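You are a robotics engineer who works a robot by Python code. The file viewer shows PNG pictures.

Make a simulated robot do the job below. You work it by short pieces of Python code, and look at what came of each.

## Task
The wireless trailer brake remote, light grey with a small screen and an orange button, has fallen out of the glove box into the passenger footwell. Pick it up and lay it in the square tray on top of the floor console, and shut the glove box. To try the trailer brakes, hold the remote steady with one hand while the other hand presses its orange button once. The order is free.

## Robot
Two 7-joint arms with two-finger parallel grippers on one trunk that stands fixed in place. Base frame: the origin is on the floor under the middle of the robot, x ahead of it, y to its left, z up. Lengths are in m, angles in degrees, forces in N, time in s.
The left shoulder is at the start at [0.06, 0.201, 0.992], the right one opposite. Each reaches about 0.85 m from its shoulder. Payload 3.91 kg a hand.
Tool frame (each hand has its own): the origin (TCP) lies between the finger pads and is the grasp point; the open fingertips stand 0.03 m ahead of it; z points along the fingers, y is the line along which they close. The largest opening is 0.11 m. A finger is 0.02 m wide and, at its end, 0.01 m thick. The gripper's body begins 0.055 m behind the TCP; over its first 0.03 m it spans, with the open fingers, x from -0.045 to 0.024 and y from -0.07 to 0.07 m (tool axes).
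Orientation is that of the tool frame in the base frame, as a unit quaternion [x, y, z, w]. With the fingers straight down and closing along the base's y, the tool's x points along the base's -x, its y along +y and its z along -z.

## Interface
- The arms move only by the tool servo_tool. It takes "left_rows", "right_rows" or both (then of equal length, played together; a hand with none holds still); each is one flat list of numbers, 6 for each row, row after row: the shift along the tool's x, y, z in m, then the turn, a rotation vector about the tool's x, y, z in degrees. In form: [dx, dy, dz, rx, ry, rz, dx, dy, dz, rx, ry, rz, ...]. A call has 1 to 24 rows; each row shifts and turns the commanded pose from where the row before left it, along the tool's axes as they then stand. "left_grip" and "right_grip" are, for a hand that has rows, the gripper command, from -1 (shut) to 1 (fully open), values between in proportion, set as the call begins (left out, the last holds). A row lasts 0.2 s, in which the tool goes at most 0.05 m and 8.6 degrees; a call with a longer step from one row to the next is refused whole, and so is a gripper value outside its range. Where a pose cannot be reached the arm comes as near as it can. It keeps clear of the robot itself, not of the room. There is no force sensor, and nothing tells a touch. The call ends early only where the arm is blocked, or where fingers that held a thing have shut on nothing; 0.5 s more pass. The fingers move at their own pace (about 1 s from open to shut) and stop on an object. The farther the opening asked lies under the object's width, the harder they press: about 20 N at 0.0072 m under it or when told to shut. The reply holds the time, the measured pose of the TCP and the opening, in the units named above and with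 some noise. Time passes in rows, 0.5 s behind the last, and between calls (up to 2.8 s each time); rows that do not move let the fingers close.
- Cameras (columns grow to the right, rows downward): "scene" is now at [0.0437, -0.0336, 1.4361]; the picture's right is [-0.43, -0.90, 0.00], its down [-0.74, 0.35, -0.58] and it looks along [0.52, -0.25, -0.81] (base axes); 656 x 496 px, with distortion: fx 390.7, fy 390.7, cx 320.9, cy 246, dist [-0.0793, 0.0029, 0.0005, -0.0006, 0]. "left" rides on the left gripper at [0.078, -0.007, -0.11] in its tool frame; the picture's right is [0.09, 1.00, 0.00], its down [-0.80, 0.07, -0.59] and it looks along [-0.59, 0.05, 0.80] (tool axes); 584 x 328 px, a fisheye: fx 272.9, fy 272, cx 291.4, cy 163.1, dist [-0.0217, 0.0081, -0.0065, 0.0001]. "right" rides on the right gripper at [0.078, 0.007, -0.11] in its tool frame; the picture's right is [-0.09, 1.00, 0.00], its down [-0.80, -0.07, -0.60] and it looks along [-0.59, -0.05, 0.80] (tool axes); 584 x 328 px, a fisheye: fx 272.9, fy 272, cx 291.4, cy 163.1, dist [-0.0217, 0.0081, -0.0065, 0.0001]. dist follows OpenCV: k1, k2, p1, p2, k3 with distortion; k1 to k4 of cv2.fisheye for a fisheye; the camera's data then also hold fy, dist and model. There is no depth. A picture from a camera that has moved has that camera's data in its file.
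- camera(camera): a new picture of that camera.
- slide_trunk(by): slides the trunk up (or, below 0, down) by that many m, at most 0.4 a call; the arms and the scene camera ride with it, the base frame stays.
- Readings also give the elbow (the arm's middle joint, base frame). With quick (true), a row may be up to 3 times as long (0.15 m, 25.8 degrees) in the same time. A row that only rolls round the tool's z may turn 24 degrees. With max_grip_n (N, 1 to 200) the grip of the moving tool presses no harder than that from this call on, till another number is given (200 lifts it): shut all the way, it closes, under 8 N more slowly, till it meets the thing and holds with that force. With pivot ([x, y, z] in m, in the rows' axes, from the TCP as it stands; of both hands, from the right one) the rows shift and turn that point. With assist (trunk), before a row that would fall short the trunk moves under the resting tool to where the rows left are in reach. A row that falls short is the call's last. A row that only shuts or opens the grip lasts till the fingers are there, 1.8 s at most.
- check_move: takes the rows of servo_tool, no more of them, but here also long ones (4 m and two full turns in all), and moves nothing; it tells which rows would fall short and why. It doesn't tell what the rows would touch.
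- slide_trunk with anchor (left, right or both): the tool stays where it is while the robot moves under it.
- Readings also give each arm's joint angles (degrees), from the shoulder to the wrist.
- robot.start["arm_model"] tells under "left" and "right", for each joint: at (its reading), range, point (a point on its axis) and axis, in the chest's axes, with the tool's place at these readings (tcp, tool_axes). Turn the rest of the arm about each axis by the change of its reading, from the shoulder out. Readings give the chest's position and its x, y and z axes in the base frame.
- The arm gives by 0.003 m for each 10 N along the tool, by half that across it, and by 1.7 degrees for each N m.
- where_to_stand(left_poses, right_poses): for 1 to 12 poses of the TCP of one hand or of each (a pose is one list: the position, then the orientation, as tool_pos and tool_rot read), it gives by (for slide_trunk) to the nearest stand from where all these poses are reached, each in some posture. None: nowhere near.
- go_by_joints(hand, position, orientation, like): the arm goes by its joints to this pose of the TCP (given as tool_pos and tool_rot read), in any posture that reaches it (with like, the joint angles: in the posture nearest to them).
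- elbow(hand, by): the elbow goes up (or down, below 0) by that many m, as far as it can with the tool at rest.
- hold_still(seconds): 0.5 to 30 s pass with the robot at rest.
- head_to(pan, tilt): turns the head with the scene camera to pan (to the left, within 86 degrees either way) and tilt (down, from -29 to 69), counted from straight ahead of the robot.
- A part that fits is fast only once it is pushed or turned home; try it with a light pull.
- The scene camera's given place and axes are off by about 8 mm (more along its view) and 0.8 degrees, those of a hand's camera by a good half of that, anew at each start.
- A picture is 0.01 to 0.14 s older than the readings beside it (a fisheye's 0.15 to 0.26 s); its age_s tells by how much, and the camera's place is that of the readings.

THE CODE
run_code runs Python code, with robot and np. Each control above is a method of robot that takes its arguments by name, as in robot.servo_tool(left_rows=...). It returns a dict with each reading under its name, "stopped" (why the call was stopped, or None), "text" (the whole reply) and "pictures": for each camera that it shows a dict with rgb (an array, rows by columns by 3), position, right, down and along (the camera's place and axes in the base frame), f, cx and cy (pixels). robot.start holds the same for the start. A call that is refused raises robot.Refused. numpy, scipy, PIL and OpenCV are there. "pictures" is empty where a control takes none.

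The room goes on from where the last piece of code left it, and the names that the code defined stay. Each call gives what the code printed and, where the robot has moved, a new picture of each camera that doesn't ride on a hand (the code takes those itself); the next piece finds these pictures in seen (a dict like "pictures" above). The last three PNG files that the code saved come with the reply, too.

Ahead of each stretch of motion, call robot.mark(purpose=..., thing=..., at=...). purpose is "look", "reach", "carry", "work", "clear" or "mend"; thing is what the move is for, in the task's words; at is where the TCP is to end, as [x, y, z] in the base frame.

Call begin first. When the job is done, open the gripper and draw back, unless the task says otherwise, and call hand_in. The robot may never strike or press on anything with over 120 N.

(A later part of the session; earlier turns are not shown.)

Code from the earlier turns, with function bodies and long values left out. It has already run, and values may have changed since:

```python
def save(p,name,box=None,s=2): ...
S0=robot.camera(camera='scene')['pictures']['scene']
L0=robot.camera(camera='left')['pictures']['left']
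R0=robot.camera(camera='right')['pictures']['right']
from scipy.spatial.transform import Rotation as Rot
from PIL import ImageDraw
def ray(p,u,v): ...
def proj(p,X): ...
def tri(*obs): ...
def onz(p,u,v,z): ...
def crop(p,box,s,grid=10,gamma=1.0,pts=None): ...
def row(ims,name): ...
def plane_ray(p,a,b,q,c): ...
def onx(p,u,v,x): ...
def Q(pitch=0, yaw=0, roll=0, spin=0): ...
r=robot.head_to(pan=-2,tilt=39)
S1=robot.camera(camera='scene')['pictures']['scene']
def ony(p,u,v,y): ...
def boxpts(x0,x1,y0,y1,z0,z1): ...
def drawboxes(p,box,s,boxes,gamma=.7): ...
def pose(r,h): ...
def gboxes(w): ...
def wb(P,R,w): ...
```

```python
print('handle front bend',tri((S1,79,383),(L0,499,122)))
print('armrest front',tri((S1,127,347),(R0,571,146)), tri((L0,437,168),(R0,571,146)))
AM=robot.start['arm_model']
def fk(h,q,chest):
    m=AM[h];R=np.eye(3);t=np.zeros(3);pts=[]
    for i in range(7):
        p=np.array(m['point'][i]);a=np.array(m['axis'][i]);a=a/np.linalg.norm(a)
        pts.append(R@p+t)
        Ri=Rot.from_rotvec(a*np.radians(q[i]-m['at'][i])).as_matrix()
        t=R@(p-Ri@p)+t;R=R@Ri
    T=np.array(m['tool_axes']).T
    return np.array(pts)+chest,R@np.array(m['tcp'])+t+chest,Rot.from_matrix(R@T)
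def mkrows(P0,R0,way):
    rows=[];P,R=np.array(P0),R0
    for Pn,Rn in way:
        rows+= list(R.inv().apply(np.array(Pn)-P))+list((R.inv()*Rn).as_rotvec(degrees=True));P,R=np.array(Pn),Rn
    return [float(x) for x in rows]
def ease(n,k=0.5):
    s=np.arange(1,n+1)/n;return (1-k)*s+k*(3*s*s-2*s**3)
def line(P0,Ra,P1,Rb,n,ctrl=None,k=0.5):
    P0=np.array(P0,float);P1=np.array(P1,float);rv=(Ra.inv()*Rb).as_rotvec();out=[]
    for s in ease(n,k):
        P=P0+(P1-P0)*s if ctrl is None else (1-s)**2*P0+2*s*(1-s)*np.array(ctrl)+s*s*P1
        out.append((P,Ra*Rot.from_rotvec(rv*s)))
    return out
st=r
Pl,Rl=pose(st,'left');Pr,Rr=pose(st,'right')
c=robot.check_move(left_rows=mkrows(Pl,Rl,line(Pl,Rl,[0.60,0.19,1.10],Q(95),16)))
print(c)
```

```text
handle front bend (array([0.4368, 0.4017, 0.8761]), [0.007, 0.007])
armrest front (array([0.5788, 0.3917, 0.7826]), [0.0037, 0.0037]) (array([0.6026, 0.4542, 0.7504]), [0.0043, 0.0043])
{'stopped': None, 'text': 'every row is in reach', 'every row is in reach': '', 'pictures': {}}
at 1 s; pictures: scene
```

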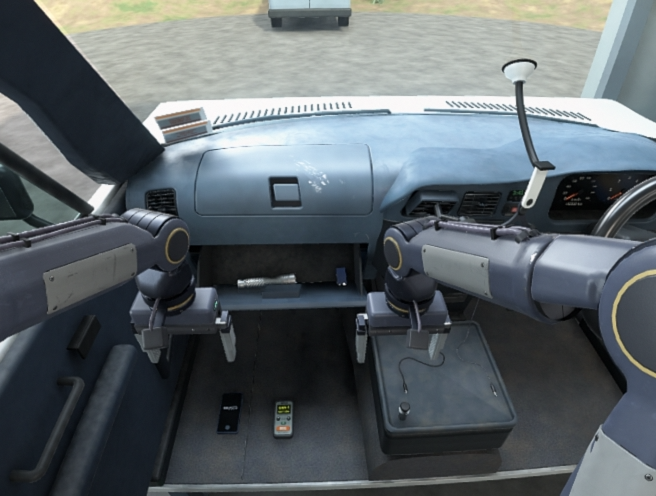

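```python
def gboxes(w):
    B=[(-.03,.026,-.063,.063,-.108,-.055),(.066,.097,-.017,.017,-.13,-.098),(.03,.07,-.008,.008,-.135,-.105),(-.037,.037,-.037,.037,-.24,-.108)]
    for s in (1,-1):
        for (x0,x1,a,b,z0,z1) in [(-.01,.01,0,.01,.005,.03),(-.01,.01,0,.017,-.055,.005),(-.045,.012,-.005,.016,-.08,-.055)]:
            y=sorted([s*(w/2+a),s*(w/2+b)]);B.append((x0,x1,*y,z0,z1))
    return B
def surf(B,d=.006):
    out=[]
    for b in B:
        g=[np.linspace(b[2*i],b[2*i+1],max(2,int((b[2*i+1]-b[2*i])/d)+1)) for i in range(3)]
        G=np.stack(np.meshgrid(*g,indexing='ij'),-1).reshape(-1,3)
        e=sum((np.isclose(G[:,i],b[2*i])|np.isclose(G[:,i],b[2*i+1])).astype(int) for i in range(3))
        out.append(G[e>=2])
    return np.vstack(out)
def sdf(X,B):
    B=np.array(B);c=(B[:,0::2]+B[:,1::2])/2;h=(B[:,1::2]-B[:,0::2])/2
    q=np.abs(X[:,None]-c)-h
    return (np.linalg.norm(np.maximum(q,0),axis=2)+np.minimum(q.max(2),0)).min()
BL=gboxes(0);BR=gboxes(.055);SL=surf(BL);SR=surf(BR)
def gap(Pl,Rl,Pr,Rr):
    return min(sdf(Rr.inv().apply(Rl.apply(SL)+Pl-Pr),BR),sdf(Rl.inv().apply(Rr.apply(SR)+Pr-Pl),BL))
for th,ut in [(22,.07)]:
    Rr_=Q(th);Pr_=np.array([ut,0,-.014])-Rr_.apply([0,0,.03])
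    for pt in (40,45,50,55,60,65,70):
        best=[]
        for yaw in (-90,-80,-70,-60,-50,-40,-30,-15,0):
            for sp in (0,90,-90,180):
                Rl_=Q(pt,yaw,spin=sp);tips=Rl_.apply(boxpts(-.01,.01,-.01,.01,.03,.03));lo=tips[tips[:,2]<tips[:,2].min()+1e-4].mean(0)
                Pl_=-lo
                W=Rl_.apply(SL)+Pl_
                body=W[SL[:,2]<-.05][:,2].min()+.022
                best.append((round(gap(Pl_,Rl_,Pr_,Rr_),3),round(body,3),yaw,sp))
        for sp in (0,90,-90,180): print(pt,sp,'floor',[b[1] for b in best if b[3]==sp][0],[(b[2],float(b[0])) for b in best if b[3]==sp])
```

```text
40 0 floor 0.064 [(-90, -0.026), (-80, -0.025), (-70, -0.025), (-60, -0.021), (-50, -0.018), (-40, -0.021), (-30, -0.02), (-15, -0.021), (0, -0.017)]
40 90 floor 0.053 [(-90, -0.026), (-80, -0.024), (-70, -0.023), (-60, -0.025), (-50, -0.02), (-40, -0.016), (-30, -0.021), (-15, -0.024), (0, -0.022)]
40 -90 floor 0.053 [(-90, -0.025), (-80, -0.025), (-70, -0.022), (-60, -0.026), (-50, -0.022), (-40, -0.017), (-30, -0.018), (-15, -0.025), (0, -0.022)]
40 180 floor 0.065 [(-90, -0.037), (-80, -0.037), (-70, -0.036), (-60, -0.036), (-50, -0.035), (-40, -0.035), (-30, -0.034), (-15, -0.034), (0, -0.034)]
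45 0 floor 0.051 [(-90, -0.024), (-80, -0.024), (-70, -0.02), (-60, -0.016), (-50, -0.016), (-40, -0.024), (-30, -0.025), (-15, -0.024), (0, -0.024)]
45 90 floor 0.045 [(-90, -0.025), (-80, -0.023), (-70, -0.023), (-60, -0.024), (-50, -0.02), (-40, -0.014), (-30, -0.02), (-15, -0.024), (0, -0.024)]
45 -90 floor 0.045 [(-90, -0.026), (-80, -0.025), (-70, -0.02), (-60, -0.024), (-50, -0.022), (-40, -0.017), (-30, -0.018), (-15, -0.025), (0, -0.024)]
45 180 floor 0.057 [(-90, -0.023), (-80, -0.024), (-70, -0.026), (-60, -0.026), (-50, -0.028), (-40, -0.027), (-30, -0.027), (-15, -0.027), (0, -0.026)]
50 0 floor 0.038 [(-90, -0.023), (-80, -0.018), (-70, -0.015), (-60, -0.009), (-50, -0.013), (-40, -0.018), (-30, -0.021), (-15, -0.024), (0, -0.022)]
50 90 floor 0.036 [(-90, -0.026), (-80, -0.022), (-70, -0.016), (-60, -0.015), (-50, -0.014), (-40, -0.013), (-30, -0.02), (-15, -0.024), (0, -0.022)]
50 -90 floor 0.036 [(-90, -0.025), (-80, -0.026), (-70, -0.018), (-60, -0.015), (-50, -0.014), (-40, -0.013), (-30, -0.016), (-15, -0.024), (0, -0.022)]
50 180 floor 0.05 [(-90, -0.02), (-80, -0.016), (-70, -0.015), (-60, -0.017), (-50, -0.017), (-40, -0.017), (-30, -0.02), (-15, -0.023), (0, -0.021)]
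55 0 floor 0.024 [(-90, -0.016), (-80, -0.012), (-70, -0.008), (-60, -0.004), (-50, -0.009), (-40, -0.012), (-30, -0.015), (-15, -0.017), (0, -0.016)]
55 90 floor 0.027 [(-90, -0.024), (-80, -0.021), (-70, -0.014), (-60, -0.009), (-50, -0.008), (-40, -0.012), (-30, -0.016), (-15, -0.026), (0, -0.016)]
55 -90 floor 0.027 [(-90, -0.023), (-80, -0.024), (-70, -0.016), (-60, -0.011), (-50, -0.008), (-40, -0.009), (-30, -0.016), (-15, -0.024), (0, -0.016)]
55 180 floor 0.042 [(-90, -0.014), (-80, -0.01), (-70, -0.006), (-60, -0.004), (-50, -0.006), (-40, -0.011), (-30, -0.014), (-15, -0.017), (0, -0.015)]
60 0 floor 0.011 [(-90, -0.015), (-80, -0.008), (-70, -0.002), (-60, 0.003), (-50, -0.003), (-40, -0.008), (-30, -0.01), (-15, -0.012), (0, -0.011)]
60 90 floor 0.019 [(-90, -0.02), (-80, -0.018), (-70, -0.011), (-60, -0.006), (-50, -0.004), (-40, -0.01), (-30, -0.013), (-15, -0.025), (0, -0.02)]
60 -90 floor 0.019 [(-90, -0.02), (-80, -0.018), (-70, -0.013), (-60, -0.008), (-50, -0.002), (-40, -0.007), (-30, -0.011), (-15, -0.023), (0, -0.02)]
60 180 floor 0.034 [(-90, -0.007), (-80, -0.004), (-70, -0.001), (-60, 0.004), (-50, -0.001), (-40, -0.004), (-30, -0.007), (-15, -0.01), (0, -0.008)]
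65 0 floor -0.003 [(-90, -0.009), (-80, -0.004), (-70, 0.003), (-60, 0.009), (-50, 0.003), (-40, -0.002), (-30, -0.005), (-15, -0.013), (0, -0.012)]
65 90 floor 0.01 [(-90, -0.014), (-80, -0.011), (-70, -0.008), (-60, -0.004), (-50, -0.001), (-40, -0.009), (-30, -0.014), (-15, -0.023), (0, -0.018)]
65 -90 floor 0.01 [(-90, -0.015), (-80, -0.012), (-70, -0.01), (-60, -0.005), (-50, 0.002), (-40, -0.006), (-30, -0.013), (-15, -0.022), (0, -0.018)]
65 180 floor 0.026 [(-90, -0.001), (-80, 0.002), (-70, 0.006), (-60, 0.011), (-50, 0.005), (-40, -0.001), (-30, -0.002), (-15, -0.004), (0, -0.003)]
70 0 floor -0.016 [(-90, -0.002), (-80, -0.0), (-70, 0.009), (-60, 0.016), (-50, 0.01), (-40, 0.004), (-30, -0.0), (-15, -0.009), (0, -0.009)]
70 90 floor 0.001 [(-90, -0.008), (-80, -0.006), (-70, -0.003), (-60, 0.002), (-50, 0.006), (-40, -0.005), (-30, -0.011), (-15, -0.017), (0, -0.013)]
70 -90 floor 0.001 [(-90, -0.008), (-80, -0.006), (-70, -0.003), (-60, -0.0), (-50, 0.008), (-40, -0.002), (-30, -0.011), (-15, -0.017), (0, -0.013)]
70 180 floor 0.018 [(-90, 0.005), (-80, 0.007), (-70, 0.012), (-60, 0.018), (-50, 0.012), (-40, 0.007), (-30, 0.005), (-15, 0.004), (0, 0.005)]
at 1 s; pictures: none, as the robot has not moved
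```

```python
BL=gboxes(.11);SL=surf(BL)
for th,ut in [(22,.07),(25,.062)]:
    print('hold pitch',th,'tip u',ut)
    Rr_=Q(th);Pr_=np.array([ut,0,-.014])-Rr_.apply([0,0,.03])
    for pt in (30,35,40,45,50,55):
        best=[]
        for yaw in (-120,-110,-100,-90,-80,-70,-60,-45,-30):
            Rl_=Q(pt,yaw);Pl_=-Rl_.apply([.01,.06,.03])
            W=Rl_.apply(SL)+Pl_
            body=W[SL[:,2]<-.05][:,2].min()+.022
            best.append((yaw,float(round(gap(Pl_,Rl_,Pr_,Rr_),3))))
        print(pt,'floor',round(body,3),best)
```

```text
hold pitch 22 tip u 0.07
30 floor 0.088 [(-120, -0.025), (-110, -0.025), (-100, -0.019), (-90, -0.019), (-80, -0.017), (-70, -0.023), (-60, -0.025), (-45, -0.025), (-30, -0.024)]
35 floor 0.077 [(-120, -0.026), (-110, -0.024), (-100, -0.019), (-90, -0.015), (-80, -0.016), (-70, -0.019), (-60, -0.026), (-45, -0.026), (-30, -0.024)]
40 floor 0.064 [(-120, -0.022), (-110, -0.023), (-100, -0.019), (-90, -0.013), (-80, -0.01), (-70, -0.013), (-60, -0.02), (-45, -0.024), (-30, -0.023)]
45 floor 0.051 [(-120, -0.023), (-110, -0.019), (-100, -0.016), (-90, -0.012), (-80, -0.01), (-70, -0.008), (-60, -0.015), (-45, -0.022), (-30, -0.025)]
50 floor 0.038 [(-120, -0.024), (-110, -0.021), (-100, -0.016), (-90, -0.013), (-80, -0.008), (-70, -0.004), (-60, -0.008), (-45, -0.016), (-30, -0.021)]
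55 floor 0.024 [(-120, -0.025), (-110, -0.022), (-100, -0.018), (-90, -0.013), (-80, -0.006), (-70, 0.001), (-60, -0.003), (-45, -0.011), (-30, -0.015)]
hold pitch 25 tip u 0.062
30 floor 0.088 [(-120, -0.026), (-110, -0.026), (-100, -0.025), (-90, -0.023), (-80, -0.024), (-70, -0.023), (-60, -0.025), (-45, -0.026), (-30, -0.025)]
35 floor 0.077 [(-120, -0.025), (-110, -0.026), (-100, -0.026), (-90, -0.023), (-80, -0.02), (-70, -0.02), (-60, -0.026), (-45, -0.026), (-30, -0.025)]
40 floor 0.064 [(-120, -0.025), (-110, -0.025), (-100, -0.026), (-90, -0.023), (-80, -0.019), (-70, -0.017), (-60, -0.024), (-45, -0.025), (-30, -0.026)]
45 floor 0.051 [(-120, -0.026), (-110, -0.025), (-100, -0.024), (-90, -0.022), (-80, -0.019), (-70, -0.014), (-60, -0.02), (-45, -0.025), (-30, -0.024)]
50 floor 0.038 [(-120, -0.024), (-110, -0.024), (-100, -0.025), (-90, -0.022), (-80, -0.018), (-70, -0.013), (-60, -0.014), (-45, -0.024), (-30, -0.022)]
55 floor 0.024 [(-120, -0.022), (-110, -0.021), (-100, -0.024), (-90, -0.021), (-80, -0.016), (-70, -0.013), (-60, -0.008), (-45, -0.018), (-30, -0.024)]
at 1 s; pictures: none, as the robot has not moved
```

```python
BL=gboxes(0);SL=surf(BL)
for th,ut in [(45,.018),(45,.010),(50,.014)]:
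    Rr_=Q(th);Pr_=np.array([ut,0,-.012])-Rr_.apply([0,0,.03])
    print('hold pitch',th,'tip u',ut,'cam floor',((Rr_.apply(SR)+Pr_)[SR[:,2]<-.05][:,2].min()+.022).round(3))
    for pt in (20,30,40):
        for yaw in (-180,-150,-135,-120,-105,-90):
            best=[]
            for sp in (-90,-75,-60,-45,-30,-15,0,15,30,45,60,75,90):
                Rl_=Q(pt,yaw,spin=sp);tips=Rl_.apply(boxpts(-.01,.01,-.01,.01,.03,.03));lo=tips[tips[:,2]<tips[:,2].min()+1e-4].mean(0)
                best.append((float(round(gap(-lo,Rl_,Pr_,Rr_),3)),sp))
            print(' ',pt,yaw,'best',max(best),'sp0',best[6][0],'sp-90',best[0][0],'sp90',best[-1][0])
print('wheel',tri((S1,596,236),(R0,36,230)))
for c in [(40,200),(38,240),(30,290),(15,165)]:
    print(c,[ony(R0,*c,y) for y in (-.5,-.55,-.6)])
print([ony(S1,592,236,y) for y in (-.5,-.55,-.6)])
```

```text
hold pitch 45 tip u 0.018 cam floor 0.032
  20 -180 best (0.008, 0) sp0 0.008 sp-90 0.003 sp90 0.003
  20 -150 best (0.005, -90) sp0 -0.004 sp-90 0.005 sp90 0.0
  20 -135 best (0.003, -90) sp0 -0.01 sp-90 0.003 sp90 -0.006
  20 -120 best (0.0, -75) sp0 -0.015 sp-90 -0.0 sp90 -0.008
  20 -105 best (0.0, -75) sp0 -0.017 sp-90 -0.005 sp90 -0.009
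  20 -90 best (-0.004, -60) sp0 -0.019 sp-90 -0.018 sp90 -0.011
  30 -180 best (0.014, 90) sp0 0.012 sp-90 0.014 sp90 0.014
  30 -150 best (0.01, -90) sp0 0.006 sp-90 0.01 sp90 0.008
  30 -135 best (0.008, -90) sp0 -0.003 sp-90 0.008 sp90 0.002
  30 -120 best (0.003, -90) sp0 -0.011 sp-90 0.003 sp90 -0.006
  30 -105 best (-0.001, -75) sp0 -0.017 sp-90 -0.005 sp90 -0.01
  30 -90 best (-0.007, -75) sp0 -0.021 sp-90 -0.01 sp90 -0.015
  40 -180 best (0.017, 90) sp0 0.014 sp-90 0.017 sp90 0.017
  40 -150 best (0.01, 90) sp0 0.006 sp-90 0.01 sp90 0.01
  40 -135 best (0.008, 30) sp0 0.003 sp-90 0.006 sp90 0.006
  40 -120 best (0.004, -75) sp0 -0.002 sp-90 0.002 sp90 0.002
  40 -105 best (-0.001, -75) sp0 -0.013 sp-90 -0.002 sp90 -0.005
  40 -90 best (-0.008, -75) sp0 -0.023 sp-90 -0.008 sp90 -0.015
hold pitch 45 tip u 0.01 cam floor 0.032
  20 -180 best (0.012, 0) sp0 0.012 sp-90 0.006 sp90 0.006
  20 -150 best (0.008, -90) sp0 -0.001 sp-90 0.008 sp90 0.006
  20 -135 best (0.007, -90) sp0 -0.007 sp-90 0.007 sp90 -0.001
  20 -120 best (0.006, -90) sp0 -0.011 sp-90 0.006 sp90 -0.006
  20 -105 best (0.003, -75) sp0 -0.017 sp-90 0.001 sp90 -0.009
  20 -90 best (-0.0, -75) sp0 -0.019 sp-90 -0.013 sp90 -0.009
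  30 -180 best (0.017, 90) sp0 0.015 sp-90 0.017 sp90 0.017
  30 -150 best (0.01, 90) sp0 0.01 sp-90 0.01 sp90 0.01
  30 -135 best (0.008, -90) sp0 0.0 sp-90 0.008 sp90 0.006
  30 -120 best (0.007, -90) sp0 -0.008 sp-90 0.007 sp90 -0.003
  30 -105 best (0.005, -75) sp0 -0.016 sp-90 0.001 sp90 -0.008
  30 -90 best (-0.001, -75) sp0 -0.021 sp-90 -0.006 sp90 -0.01
  40 -180 best (0.017, 90) sp0 0.017 sp-90 0.017 sp90 0.017
  40 -150 best (0.011, 90) sp0 0.01 sp-90 0.011 sp90 0.011
  40 -135 best (0.009, 90) sp0 0.006 sp-90 0.009 sp90 0.009
  40 -120 best (0.006, 30) sp0 0.002 sp-90 0.005 sp90 0.005
  40 -105 best (0.005, -75) sp0 -0.009 sp-90 0.002 sp90 -0.001
  40 -90 best (-0.003, -75) sp0 -0.02 sp-90 -0.005 sp90 -0.011
hold pitch 50 tip u 0.014 cam floor 0.018
  20 -180 best (0.013, 0) sp0 0.013 sp-90 0.012 sp90 0.012
  20 -150 best (0.009, 90) sp0 0.004 sp-90 0.009 sp90 0.009
  20 -135 best (0.007, -90) sp0 -0.003 sp-90 0.007 sp90 0.005
  20 -120 best (0.006, -90) sp0 -0.006 sp-90 0.006 sp90 -0.0
  20 -105 best (0.005, -90) sp0 -0.012 sp-90 0.005 sp90 -0.006
  20 -90 best (0.003, -60) sp0 -0.014 sp-90 -0.004 sp90 -0.009
  30 -180 best (0.017, 90) sp0 0.015 sp-90 0.017 sp90 0.017
  30 -150 best (0.01, 90) sp0 0.01 sp-90 0.01 sp90 0.01
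  30 -135 best (0.009, 45) sp0 0.005 sp-90 0.008 sp90 0.008
  30 -120 best (0.007, -90) sp0 -0.004 sp-90 0.007 sp90 0.003
  30 -105 best (0.006, -75) sp0 -0.011 sp-90 0.006 sp90 -0.005
  30 -90 best (0.003, -75) sp0 -0.017 sp-90 -0.004 sp90 -0.01
  40 -180 best (0.017, 90) sp0 0.017 sp-90 0.017 sp90 0.017
  40 -150 best (0.011, 90) sp0 0.01 sp-90 0.011 sp90 0.011
  40 -135 best (0.01, -45) sp0 0.006 sp-90 0.008 sp90 0.008
  40 -120 best (0.008, 45) sp0 0.005 sp-90 0.005 sp90 0.005
  40 -105 best (0.009, -75) sp0 -0.004 sp-90 0.003 sp90 0.0
  40 -90 best (0.001, -75) sp0 -0.016 sp-90 -0.002 sp90 -0.008
wheel (array([ 0.674 , -0.6483,  0.9029]), [0.0577, 0.0577])
(40, 200) [array([ 0.5389, -0.5   ,  0.878 ]), array([ 0.5609, -0.55  ,  0.8542]), array([ 0.5828, -0.6   ,  0.8305])]
(38, 240) [array([ 0.5733, -0.5   ,  0.9235]), array([ 0.5999, -0.55  ,  0.9059]), array([ 0.6265, -0.6   ,  0.8883])]
(30, 290) [array([ 0.6001, -0.5   ,  0.9929]), array([ 0.6303, -0.55  ,  0.9847]), array([ 0.6606, -0.6   ,  0.9765])]
(15, 165) [array([ 0.473 , -0.5   ,  0.8835]), array([ 0.486 , -0.55  ,  0.8605]), array([ 0.4991, -0.6   ,  0.8375])]
[array([ 0.5725, -0.5   ,  1.0574]), array([ 0.6234, -0.55  ,  1.0169]), array([ 0.6743, -0.6   ,  0.9765])]
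at 1 s; pictures: none, as the robot has not moved
```

```python
def tp(tip,R): return np.array(tip)-R.apply([0,0,.03])
def pl(P,R): return [float(x) for x in (*P,*R.as_quat())]
pick=pl(tp([.641,.104,.289],Q(45)),Q(45))
for yw in (75,90):
    place=pl(tp([.565,-.34,.558],Q(45,yw)),Q(45,yw))
    print('place',yw,robot.where_to_stand(right_poses=[place])['text'],'both',robot.where_to_stand(right_poses=[pick,place])['text'])
print('pick',robot.where_to_stand(right_poses=[pick])['text'])
for yw in (-60,-75,-90):
    press=pl(tp([.565,-.353,.575],Q(38,yw)),Q(38,yw))
    print('press',yw,robot.where_to_stand(left_poses=[press])['text'])
from scipy.optimize import least_squares
def ik(h,P,R,chest,q0,elb=None,w=.002):
    rg=np.array(AM[h]['range'])
    def f(q):
        pts,p,r_=fk(h,q,chest)
        e=[(p-P)*100,(r_*R.inv()).as_rotvec()*20,w*(q-np.array(q0))]
        if elb is not None: e.append((pts[3]-elb)*1.0)
        return np.concatenate(e)
    s=least_squares(f,np.clip(q0,rg[:,0]+2,rg[:,1]-2),bounds=(rg[:,0]+1,rg[:,1]-1))
    pts,p,r_=fk(h,s.x,chest)
    return s.x.round(1),pts[3].round(3),pts[5].round(3),round(float(np.linalg.norm(p-P)),4)
ch=np.array([.002,0,.70])
qr=AM['right']['at'];ql=AM['left']['at']
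print(ik('right',pick[:3],Q(45),ch,qr))
print(ik('right',place[:3],Q(45,90),ch,qr))
for yw in (-60,-75,-90): print(ik('left',tp([.565,-.353,.575],Q(38,yw)),Q(38,yw),ch,ql))
```

```text
place 75 by: -0.2 both by: -0.4
place 90 by: -0.2 both by: -0.4
pick by: -0.4
press -60 by: None
press -75 by: None
press -90 by: None
(array([-53.7, 112.6, -54.5,  57.3,  10.5,   5.3,  59.4]), array([0.245, 0.079, 0.665]), array([0.475, 0.104, 0.455]), 0.0)
(array([  36.9,   55. ,   19.7,   49.7,    6.6,   87.5, -114.6]), array([ 0.282, -0.424,  0.826]), array([ 0.565, -0.506,  0.724]), 0.0)
(array([-39.3,  80.4,  15.5,  39.4, -25.5,  40. ,  -7.6]), array([0.318, 0.022, 0.826]), array([ 0.493, -0.228,  0.76 ]), 0.0)
(array([-35.7,  84.5,  22.3,  30.3, -18.3,  49. , -32.1]), array([0.333, 0.028, 0.799]), array([ 0.527, -0.213,  0.76 ]), 0.0)
(array([-38.3,  96.2,  18.9,   3. ,  -4.3,  69.7, -54.4]), array([ 0.324, -0.007,  0.738]), array([ 0.563, -0.207,  0.76 ]), 0.0015)
at 1 s; pictures: scene
```

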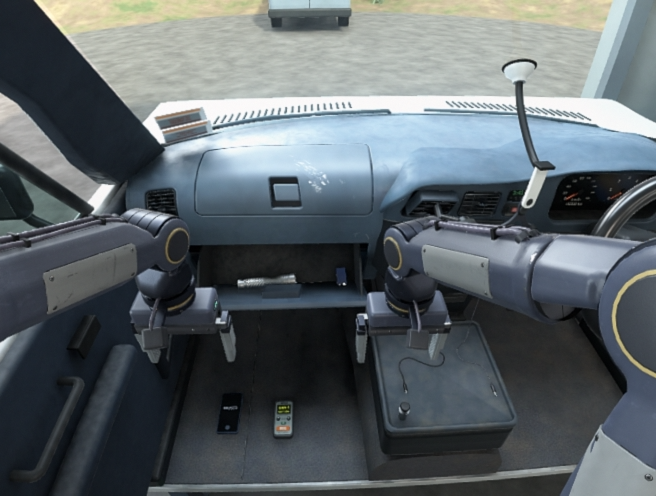

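```python
for (x,y) in [(.565,-.353),(.55,-.33),(.55,-.30),(.55,-.25),(.55,-.2)]:
    o=[]
    for pt,yw in [(38,-60),(45,-60),(48,-50),(45,-75)]:
        R=Q(pt,yw);o.append(robot.where_to_stand(left_poses=[pl(tp([x,y,.575],R),R)])['text'])
    print(x,y,o)
for dz in (.2,.29,.4):
  for pt,yw in [(38,-60),(45,-60),(45,-75)]:
    R=Q(pt,yw)
    print(dz,pt,yw,robot.check_move(left_rows=mkrows(Pl,Rl,line(Pl,Rl,tp([.555,-.345,.575+dz],R),R,20)),right_rows=mkrows(Pr,Rr,line(Pr,Rr,[.45,-.55,1.0],Rr,20)))['text'])
for dz in (.25,.3,.35,.4):
    print('pick',dz,robot.check_move(right_rows=mkrows(Pr,Rr,line(Pr,Rr,np.array(pick[:3])+[0,0,dz],Q(45),20)))['text'])
```

```text
0.565 -0.353 ['by: None', 'by: -0.1', 'by: -0.1', 'by: None']
0.55 -0.33 ['by: None', 'by: -0.1', 'by: -0.1', 'by: None']
0.55 -0.3 ['by: 0.0', 'by: 0.0', 'by: -0.1', 'by: 0.0']
0.55 -0.25 ['by: 0.0', 'by: 0.0', 'by: -0.1', 'by: -0.1']
0.55 -0.2 ['by: 0.0', 'by: -0.1', 'by: -0.1', 'by: -0.2']
0.2 38 -60 every row is in reach
0.2 45 -60 every row is in reach
0.2 45 -75 every row is in reach
0.29 38 -60 every row is in reach
0.29 45 -60 every row is in reach
0.29 45 -75 every row is in reach
0.4 38 -60 every row is in reach
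0.4 45 -60 every row is in reach
0.4 45 -75 every row is in reach
pick 0.25 every row is in reach
pick 0.3 every row is in reach
pick 0.35 every row is in reach
pick 0.4 every row is in reach
at 1 s; pictures: scene
```

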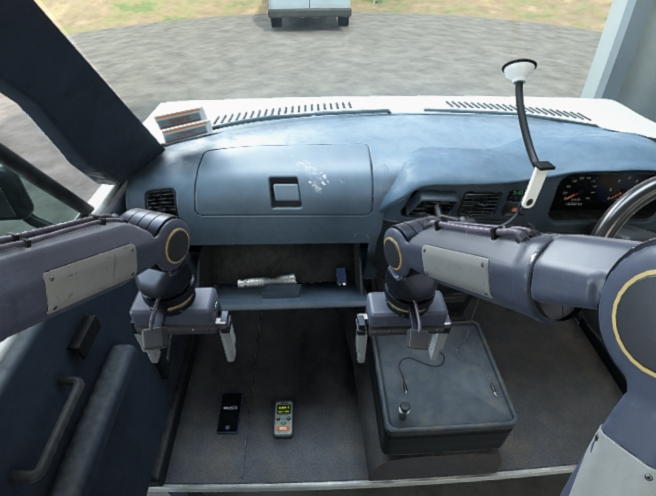

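```python
robot.mark(purpose="reach",thing="trailer brake remote",at=[0.62,0.104,0.31])
st=robot.slide_trunk(by=-0.29)
print(st['text'])
def pics():
    return [robot.camera(camera=c)['pictures'][c] for c in ('scene','left','right')]
S2,L2,R2=pics()
crop(S2,(0,0,656,496),2,grid=50,gamma=.7).save('a.png')
crop(L2,(0,0,584,328),2,grid=50,gamma=.8).save('b.png')
crop(R2,(0,0,584,328),2,grid=50,gamma=.8).save('c.png')
```

```text
t: 5.3
left_tool_pos: [0.4436, 0.1894, 0.6835]
left_tool_rot: [0.0, 1.0, 0.0, -0.001]
left_gripper_width: 0.11
left_joint angles: [-11.5, 19.7, -0.2, 98.4, -21.3, 67.5, 20.5]
left_elbow: [0.1738, 0.2881, 1.0064]
right_tool_pos: [0.4548, -0.1379, 0.6533]
right_tool_rot: [-0.001, 1.0, 0.0, -0.002]
right_gripper_width: 0.1101
right_joint angles: [-29.0, 27.6, -17.4, 97.8, -13.2, 61.1, 20.1]
right_elbow: [0.1985, -0.2346, 1.0099]
trunk travel left (down, up): [-0.146, 0.444]
chest position: [0.001, 0.0003, 0.7028]
chest axes: [[1.0, 0.0, -0.0018], [0.0, 1.0, -0.0002], [0.0018, 0.0002, 1.0]]
head pan, tilt: [-2.1, 39.0]
at 5 s; pictures: scene, a.png, b.png, c.png
```

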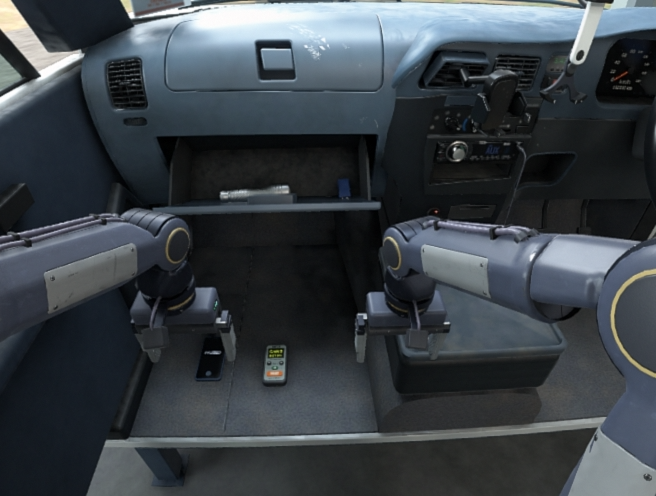

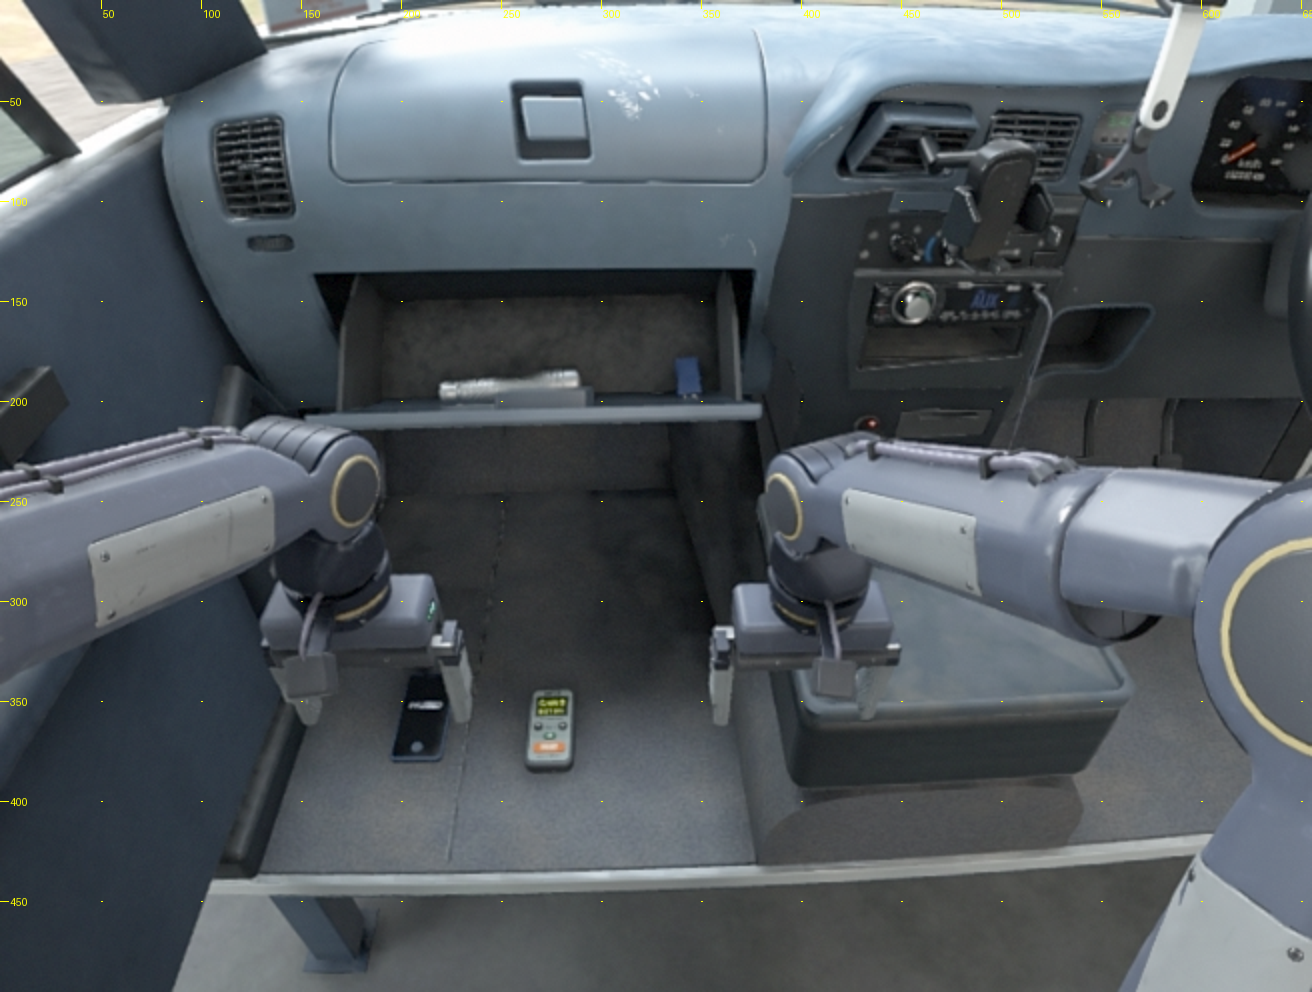

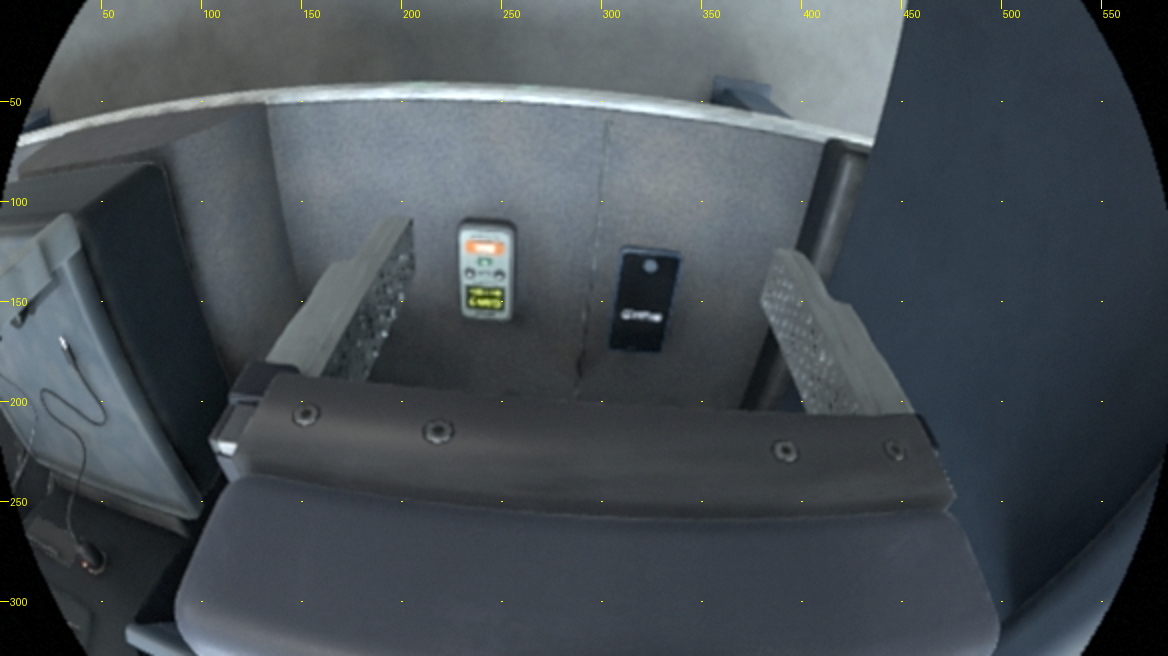

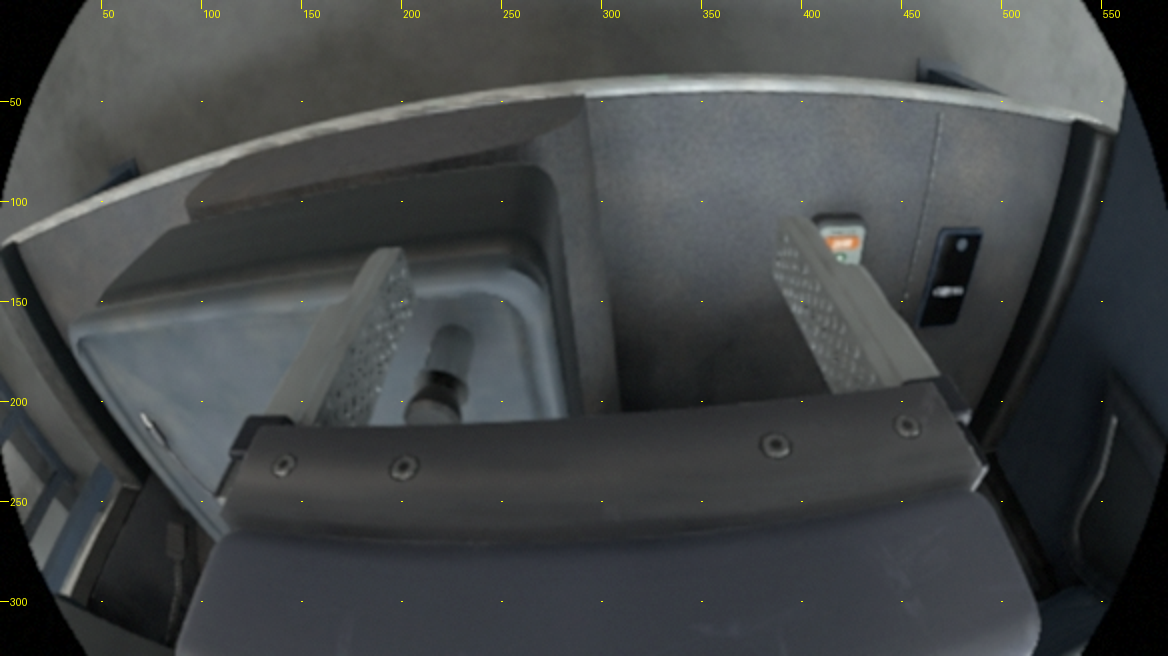

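```python
row([crop(S2,(252,338,298,392),10),crop(L2,(220,104,266,164),10),crop(R2,(398,100,444,154),10)],'a.png')
row([crop(S1,(262,394,306,444),10),crop(S2,(185,330,235,390),8),crop(L2,(295,115,345,180),8),crop(R2,(450,105,500,170),8)],'b.png')
crop(S2,(140,120,400,230),6,gamma=.55).save('c.png')
```

```text
at 5 s; pictures: a.png, b.png, c.png
```

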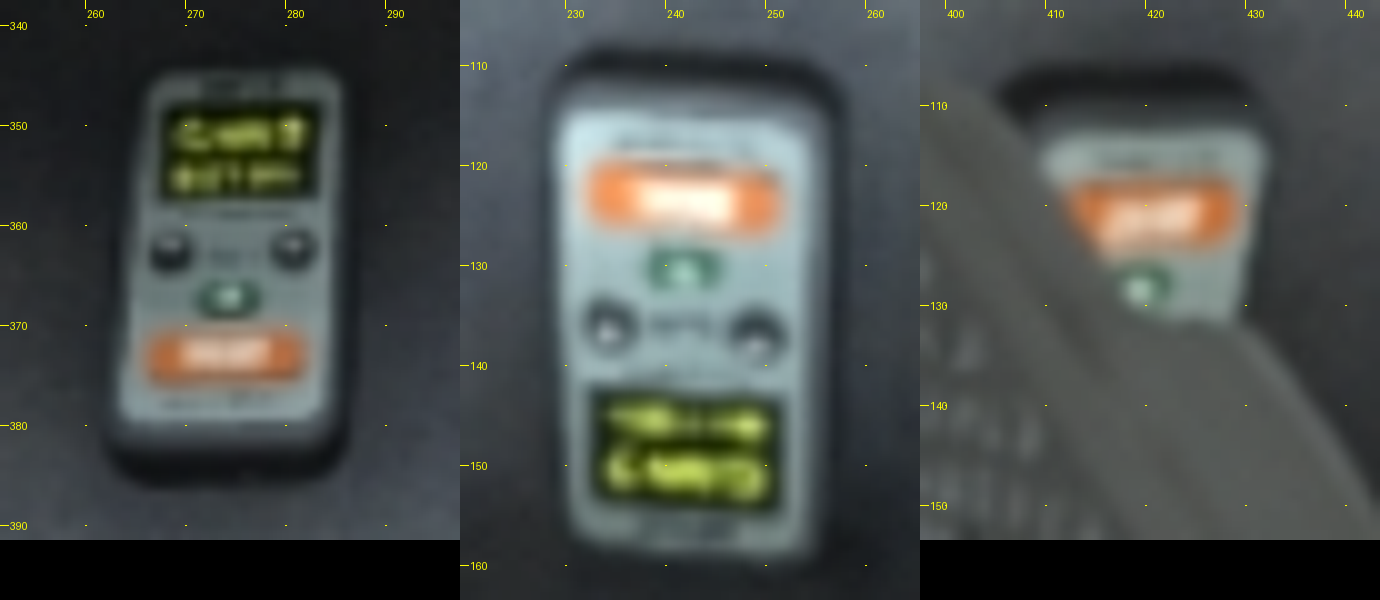

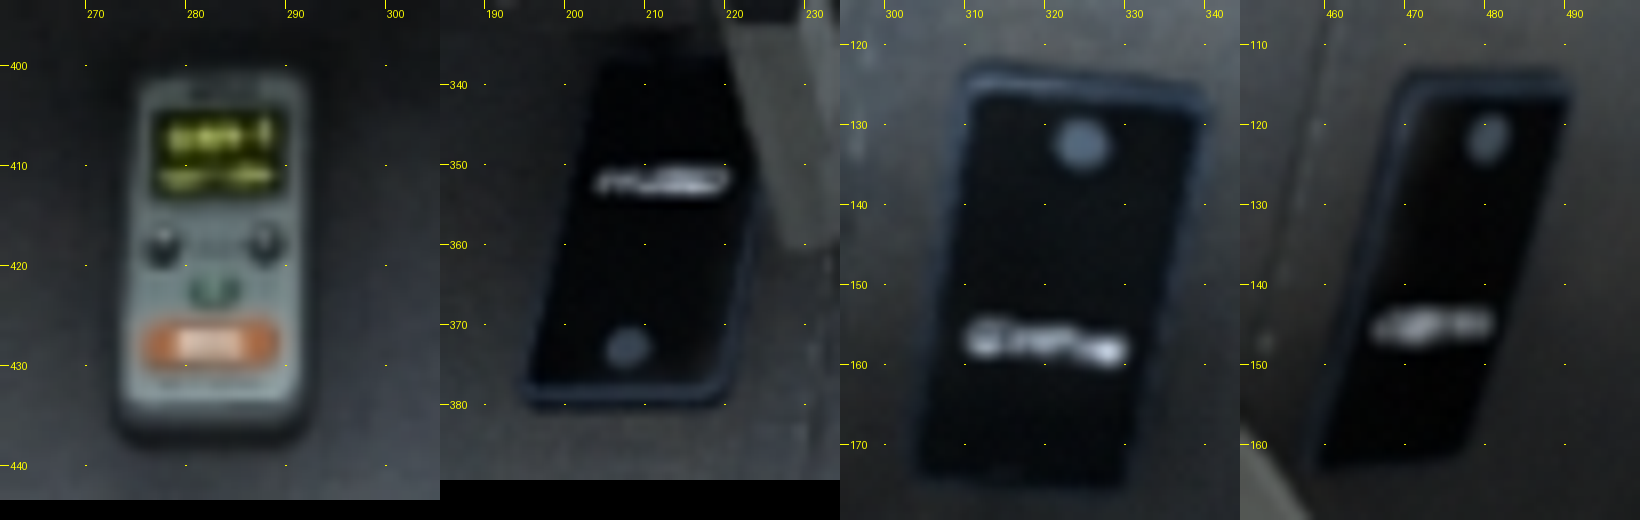

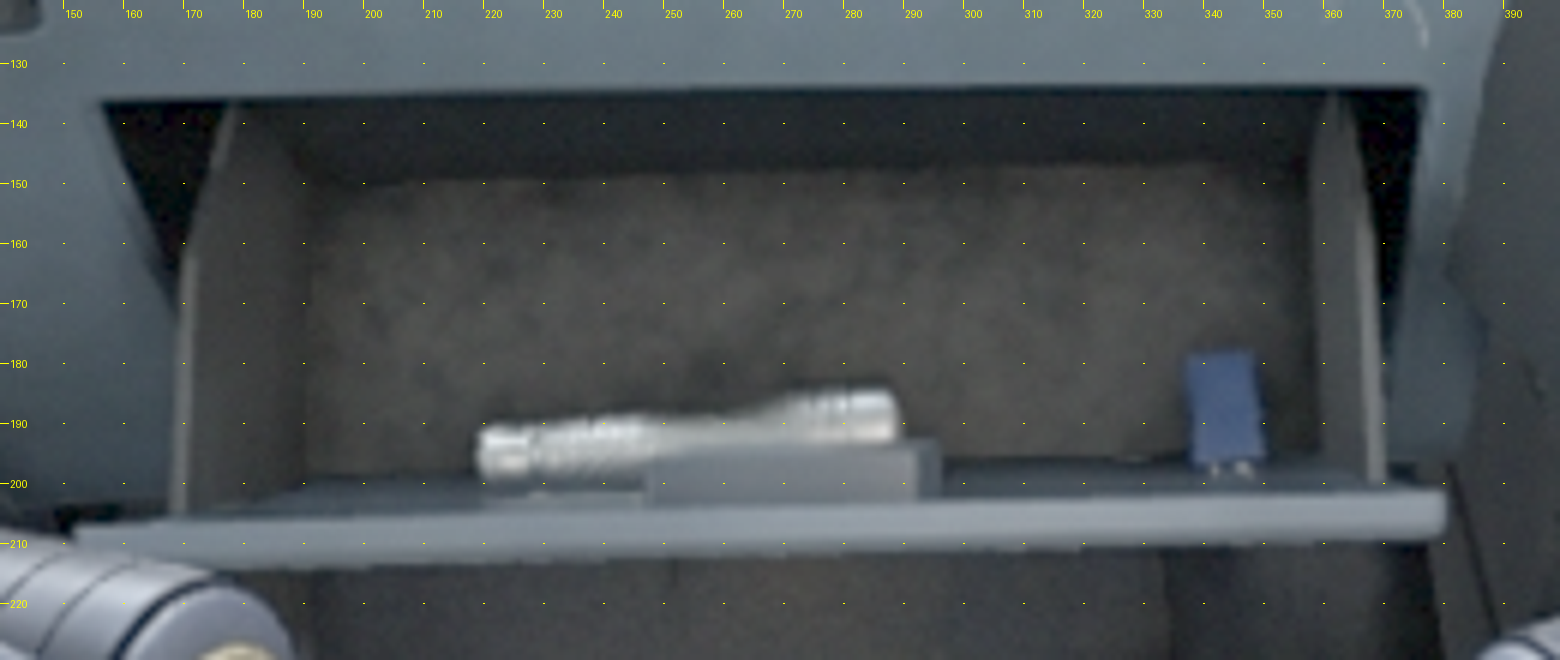

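```python
row([crop(S1,(385,370,515,430),6),crop(R2,(55,190,100,235),8),crop(L2,(0,140,60,190),8)],'a.png')
row([crop(L2,(160,95,225,165),10),crop(L2,(365,110,430,180),10)],'b.png')
row([crop(R0,(160,110,225,180),10),crop(R0,(370,95,435,165),10)],'c.png')
```

```text
at 5 s; pictures: a.png, b.png, c.png
```

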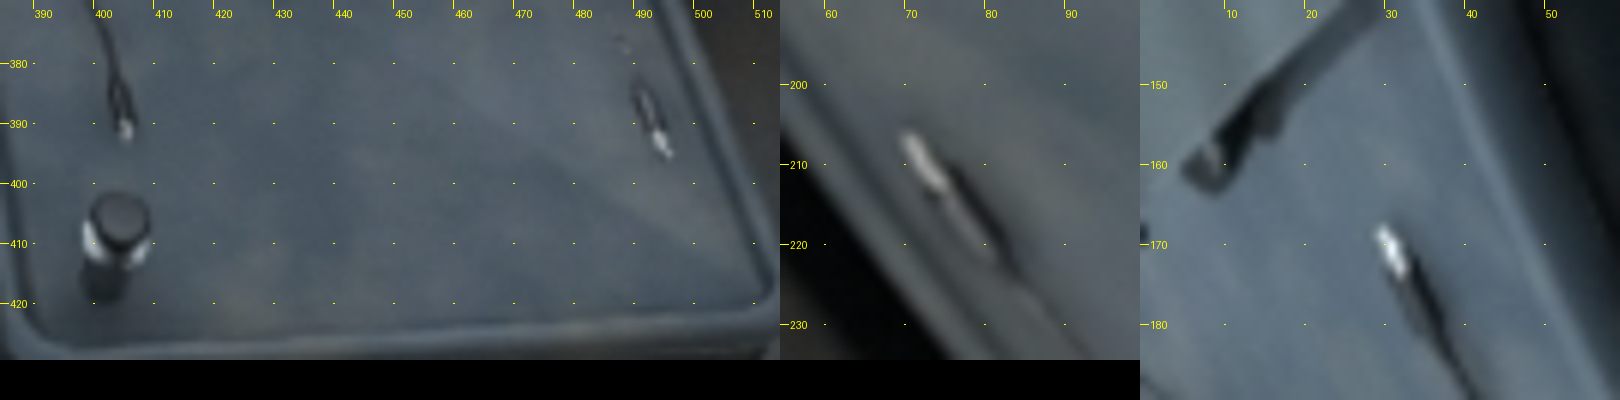

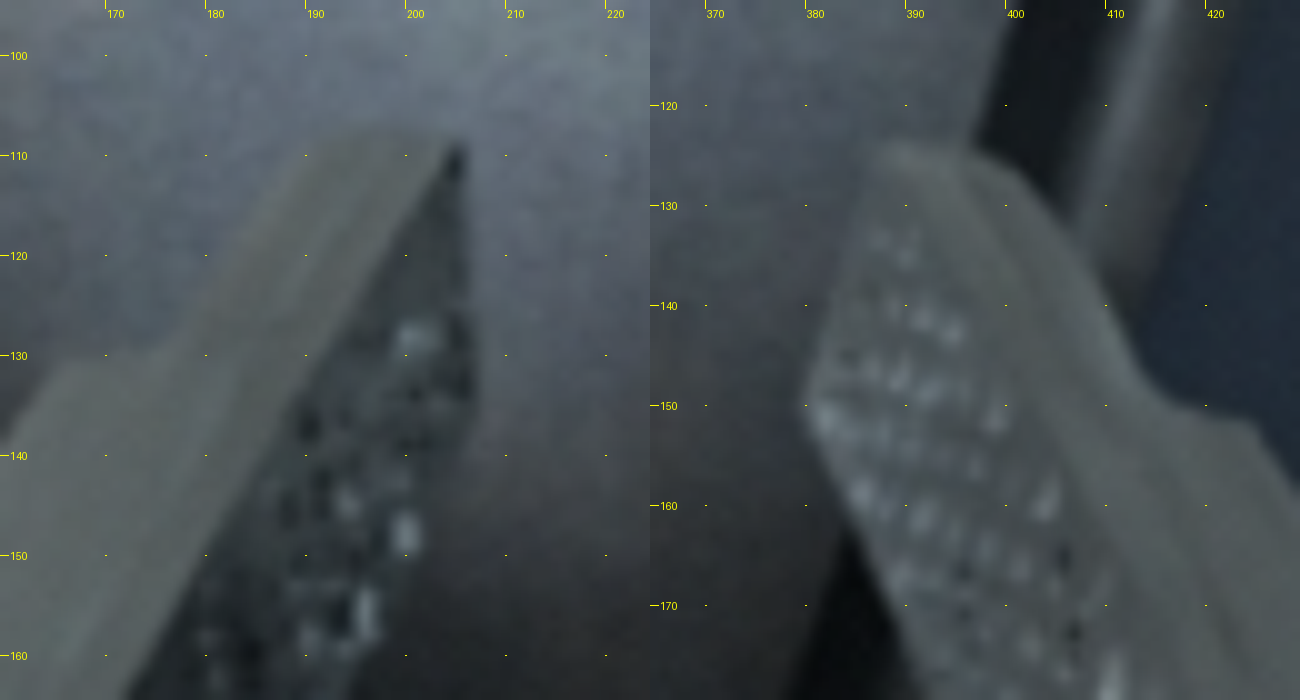

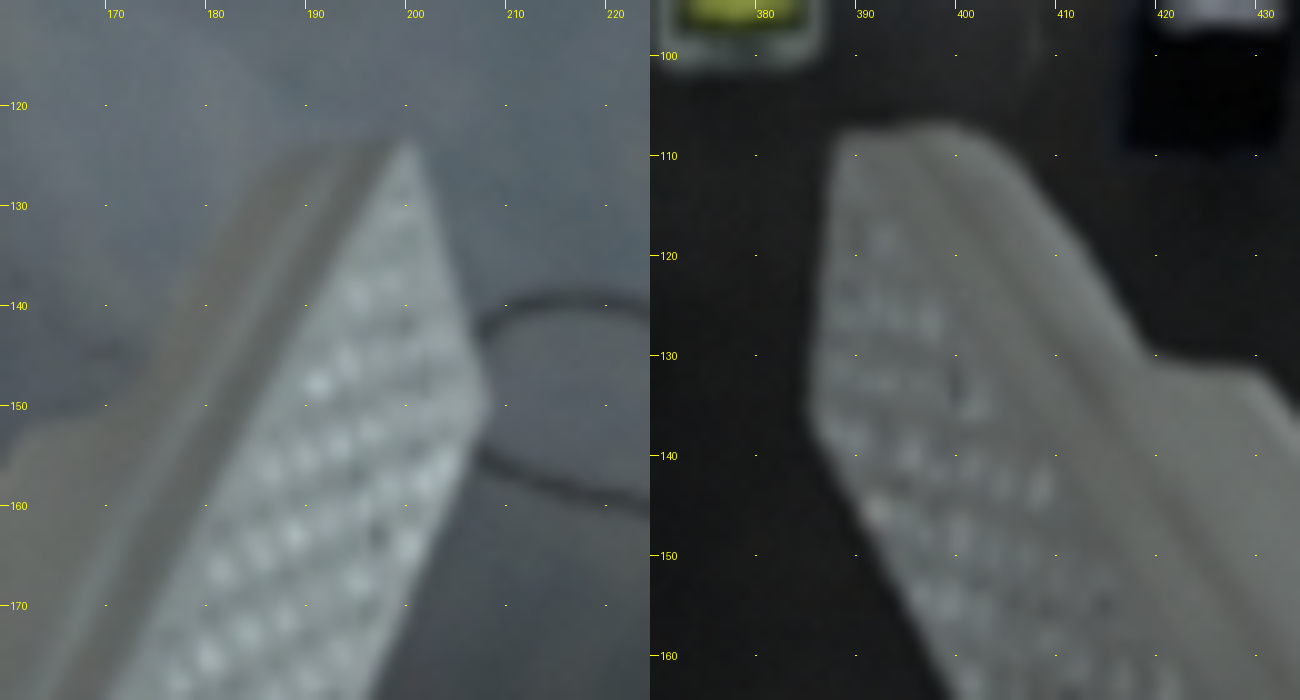

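```python
for p in (S0,S1,S2): p['cam']=0
for p in (L0,L2): p['cam']=1
for p in (R0,R2): p['cam']=2
def pics():
    o=[]
    for i,c in enumerate(('scene','left','right')):
        p=robot.camera(camera=c)['pictures'][c];p['cam']=i;o.append(p)
    return o
CAL=np.zeros((3,6))
def cor(p,cal=None):
    e=(CAL if cal is None else cal)[p['cam']];A=np.stack([p['right'],p['down'],p['along']],1)
    B=A@Rot.from_rotvec(e[3:]).as_matrix();q=dict(p);q['position']=p['position']+A@e[:3];q['right'],q['down'],q['along']=B.T
    return q
OBS={'orange':[(S0,202,335.8),(L0,258.1,77.2),(R0,379.7,73.8),(S1,282.4,427.8),(S2,274.1,372.9),(L2,241.8,123.4),(R2,420.6,121.2)],
'green':[(S0,200.5,331.2),(L0,257.7,82.3),(R0,379.3,79.2),(S1,282.8,422.4),(S2,274.3,367.2),(L2,241.8,130.4),(R2,419.4,128.2)],
'bl':[(S0,194.3,329.6),(L0,262.8,87),(R0,384.1,83.3),(S1,277.7,418.1),(S2,268.5,362.6),(L2,249.2,137.1)],
'br':[(S0,204.1,325.5),(L0,252.4,86.3),(R0,374.2,83.3),(S1,288,417.9),(S2,280.8,362.3),(L2,234.4,136)],
'screen':[(S0,196.7,319.3),(L0,257.2,96),(R0,378.7,93),(S1,283.3,408.9),(S2,275.4,352.7),(L2,242,148.3)],
'phone':[(S2,207.8,372.9),(L2,324.6,132.4),(R2,480.4,121.7)],
'plug':[(S0,301.2,262.5),(L0,111.3,95.3),(R0,252.4,103.7),(S1,405.3,391),(L2,31,170.8)],
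'plug2':[(S0,377.5,237.5),(L0,52.8,92.8),(R0,149.4,110.6),(S1,494.5,393),(R2,72.4,209.8)],
'knob':[(S0,302.7,274.3),(L0,103,76.8),(R0,255,80.5),(S1,404.5,405.3)]}
def tipc(r_,h,w=.11):
    P,R=pose(r_,h);return [P+R.apply(v) for v in ([.01,-w/2,.03],[-.01,-w/2,.03],[.01,w/2,.03],[-.01,w/2,.03])]
KN=[(L2,X,uv) for X,uv in zip(tipc(st,'left'),[(205.8,108),(207.5,136),(386.8,124),(379.3,150.5)])]
KN+=[(R2,X,uv) for X,uv in zip(tipc(st,'right'),[(200.5,123.3),(208.5,150.3),(388,107.8),(385.2,136.5)])]
for p,X,uv in KN: print(proj(p,X).round(1),uv)
def ba():
    global CAL,PT
    names=list(OBS);x0=np.concatenate([CAL.ravel()]+[tri(*OBS[n])[0] for n in names])
    sig=np.array([[.005,.005,.008,.008,.008,.008],[.003,.003,.004,.005,.005,.005],[.003,.003,.004,.005,.005,.005]])
    def f(x):
        cal=x[:18].reshape(3,6);e=[(cal/sig).ravel()]
        for i,n in enumerate(names):
            for p,u,v in OBS[n]:
                X=x[18+3*i:21+3*i];s=np.hypot(.4,p['f']*.0005/np.linalg.norm(X-p['position']))
                e.append((proj(cor(p,cal),X)[0]-(u,v))/s)
        for p,X,uv in KN: e.append((proj(cor(p,cal),X)[0]-uv)/1.2)
        return np.concatenate(e)
    s=least_squares(f,x0,x_scale=.005);CAL=s.x[:18].reshape(3,6);PT={n:s.x[18+3*i:21+3*i] for i,n in enumerate(names)}
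    sd=np.sqrt(np.diag(np.linalg.inv(s.jac.T@s.jac)))
    print('rms',np.sqrt(np.mean(s.fun**2)).round(2),'max',np.abs(s.fun).max().round(2));print(np.c_[CAL[:,:3]*1000,np.degrees(CAL[:,3:])].round(2))
    for i,n in enumerate(names):print(n,PT[n].round(4),(sd[18+3*i:21+3*i]*1000).round(1))
ba()
z=PT['screen'][2]
print('face',[onz(cor(L2),*c,z) for c in [(229,114.3),(255,116),(253.7,159),(230.3,157.3)]])
print('face',[onz(cor(S2),*c,z) for c in [(263,379.8),(284,379.5),(285.5,344.3),(266.3,344.8)]])
xn=onz(cor(L2),242,115,z)[0]
for dx in (0,.002,.004): print('bottom edge',dx,onx(cor(L2),242,108.3,xn-dx),onx(cor(S2),274,386.2,xn-dx),onx(cor(R2),419,105.8,xn-dx))
print('open TR',tri((cor(S2),377,134.2),(cor(S1),367.3,242.6),(cor(S0),221.8,131.7)))
print('open TL',tri((cor(S2),156,136.3),(cor(S0),22,192),(cor(R0),515,262.5)))
print('lid L',tri((cor(S2),152,211),(cor(R0),514.5,192.5)))
print('lid R',tri((cor(S2),380,205),(cor(L2),64,316)))
```

```text
[[203. 109.]] (205.8, 108)
[[205.5 137.8]] (207.5, 136)
[[386.3 123.8]] (386.8, 124)
[[378.3 150.8]] (379.3, 150.5)
[[201.3 120.1]] (200.5, 123.3)
[[209.2 147.3]] (208.5, 150.3)
[[384.8 105.7]] (388, 107.8)
[[382.1 134.5]] (385.2, 136.5)
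rms 0.42 max 1.35
[[ 0.17 -1.04  4.63  0.21 -0.45  0.14]
 [ 0.39  0.69 -1.92  0.   -0.39 -0.35]
 [-1.25 -2.64  2.91 -0.24  0.15  0.25]]
orange [0.6232 0.1005 0.3227] [1.7 0.9 2.3]
green [0.6395 0.1004 0.3227] [1.7 1.  2.3]
bl [0.6525 0.116  0.3246] [2.2 1.  3.3]
br [0.6521 0.085  0.325 ] [2.2 1.  3.1]
screen [0.6831 0.1004 0.3232] [2.4 1.  3.2]
phone [0.6365 0.2696 0.3085] [2.2 1.4 3. ]
plug [ 0.5801 -0.2229  0.578 ] [1.3 1.2 1.6]
plug2 [ 0.5632 -0.4443  0.5782] [1.6 1.8 1.7]
knob [ 0.5198 -0.2037  0.6196] [1.4 1.2 2.5]
face [array([0.6044, 0.0746, 0.3232]), array([0.6045, 0.1264, 0.3232]), array([0.708 , 0.1253, 0.3232]), array([0.7083, 0.0739, 0.3232])]
face [array([0.6041, 0.1266, 0.3232]), array([0.6034, 0.0753, 0.3232]), array([0.7089, 0.0755, 0.3232]), array([0.7088, 0.1262, 0.3232])]
bottom edge 0 [0.6042 0.0955 0.2926] [0.6042 0.1024 0.293 ] [0.6042 0.1069 0.2924]
bottom edge 0.002 [0.6022 0.0962 0.2968] [0.6022 0.102  0.2962] [0.6022 0.1048 0.2966]
bottom edge 0.004 [0.6002 0.0969 0.301 ] [0.6002 0.1016 0.2995] [0.6002 0.1027 0.3007]
open TR (array([ 0.8427, -0.1426,  0.8414]), [0.0003, 0.0013, 0.0012])
open TL (array([0.8391, 0.3148, 0.8506]), [0.0008, 0.0006, 0.0004])
lid L (array([0.7337, 0.3216, 0.7362]), [0.0005, 0.0005])
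lid R (array([ 0.7395, -0.1422,  0.7331]), [0.0007, 0.0007])
at 5 s; pictures: none, as the robot has not moved
```

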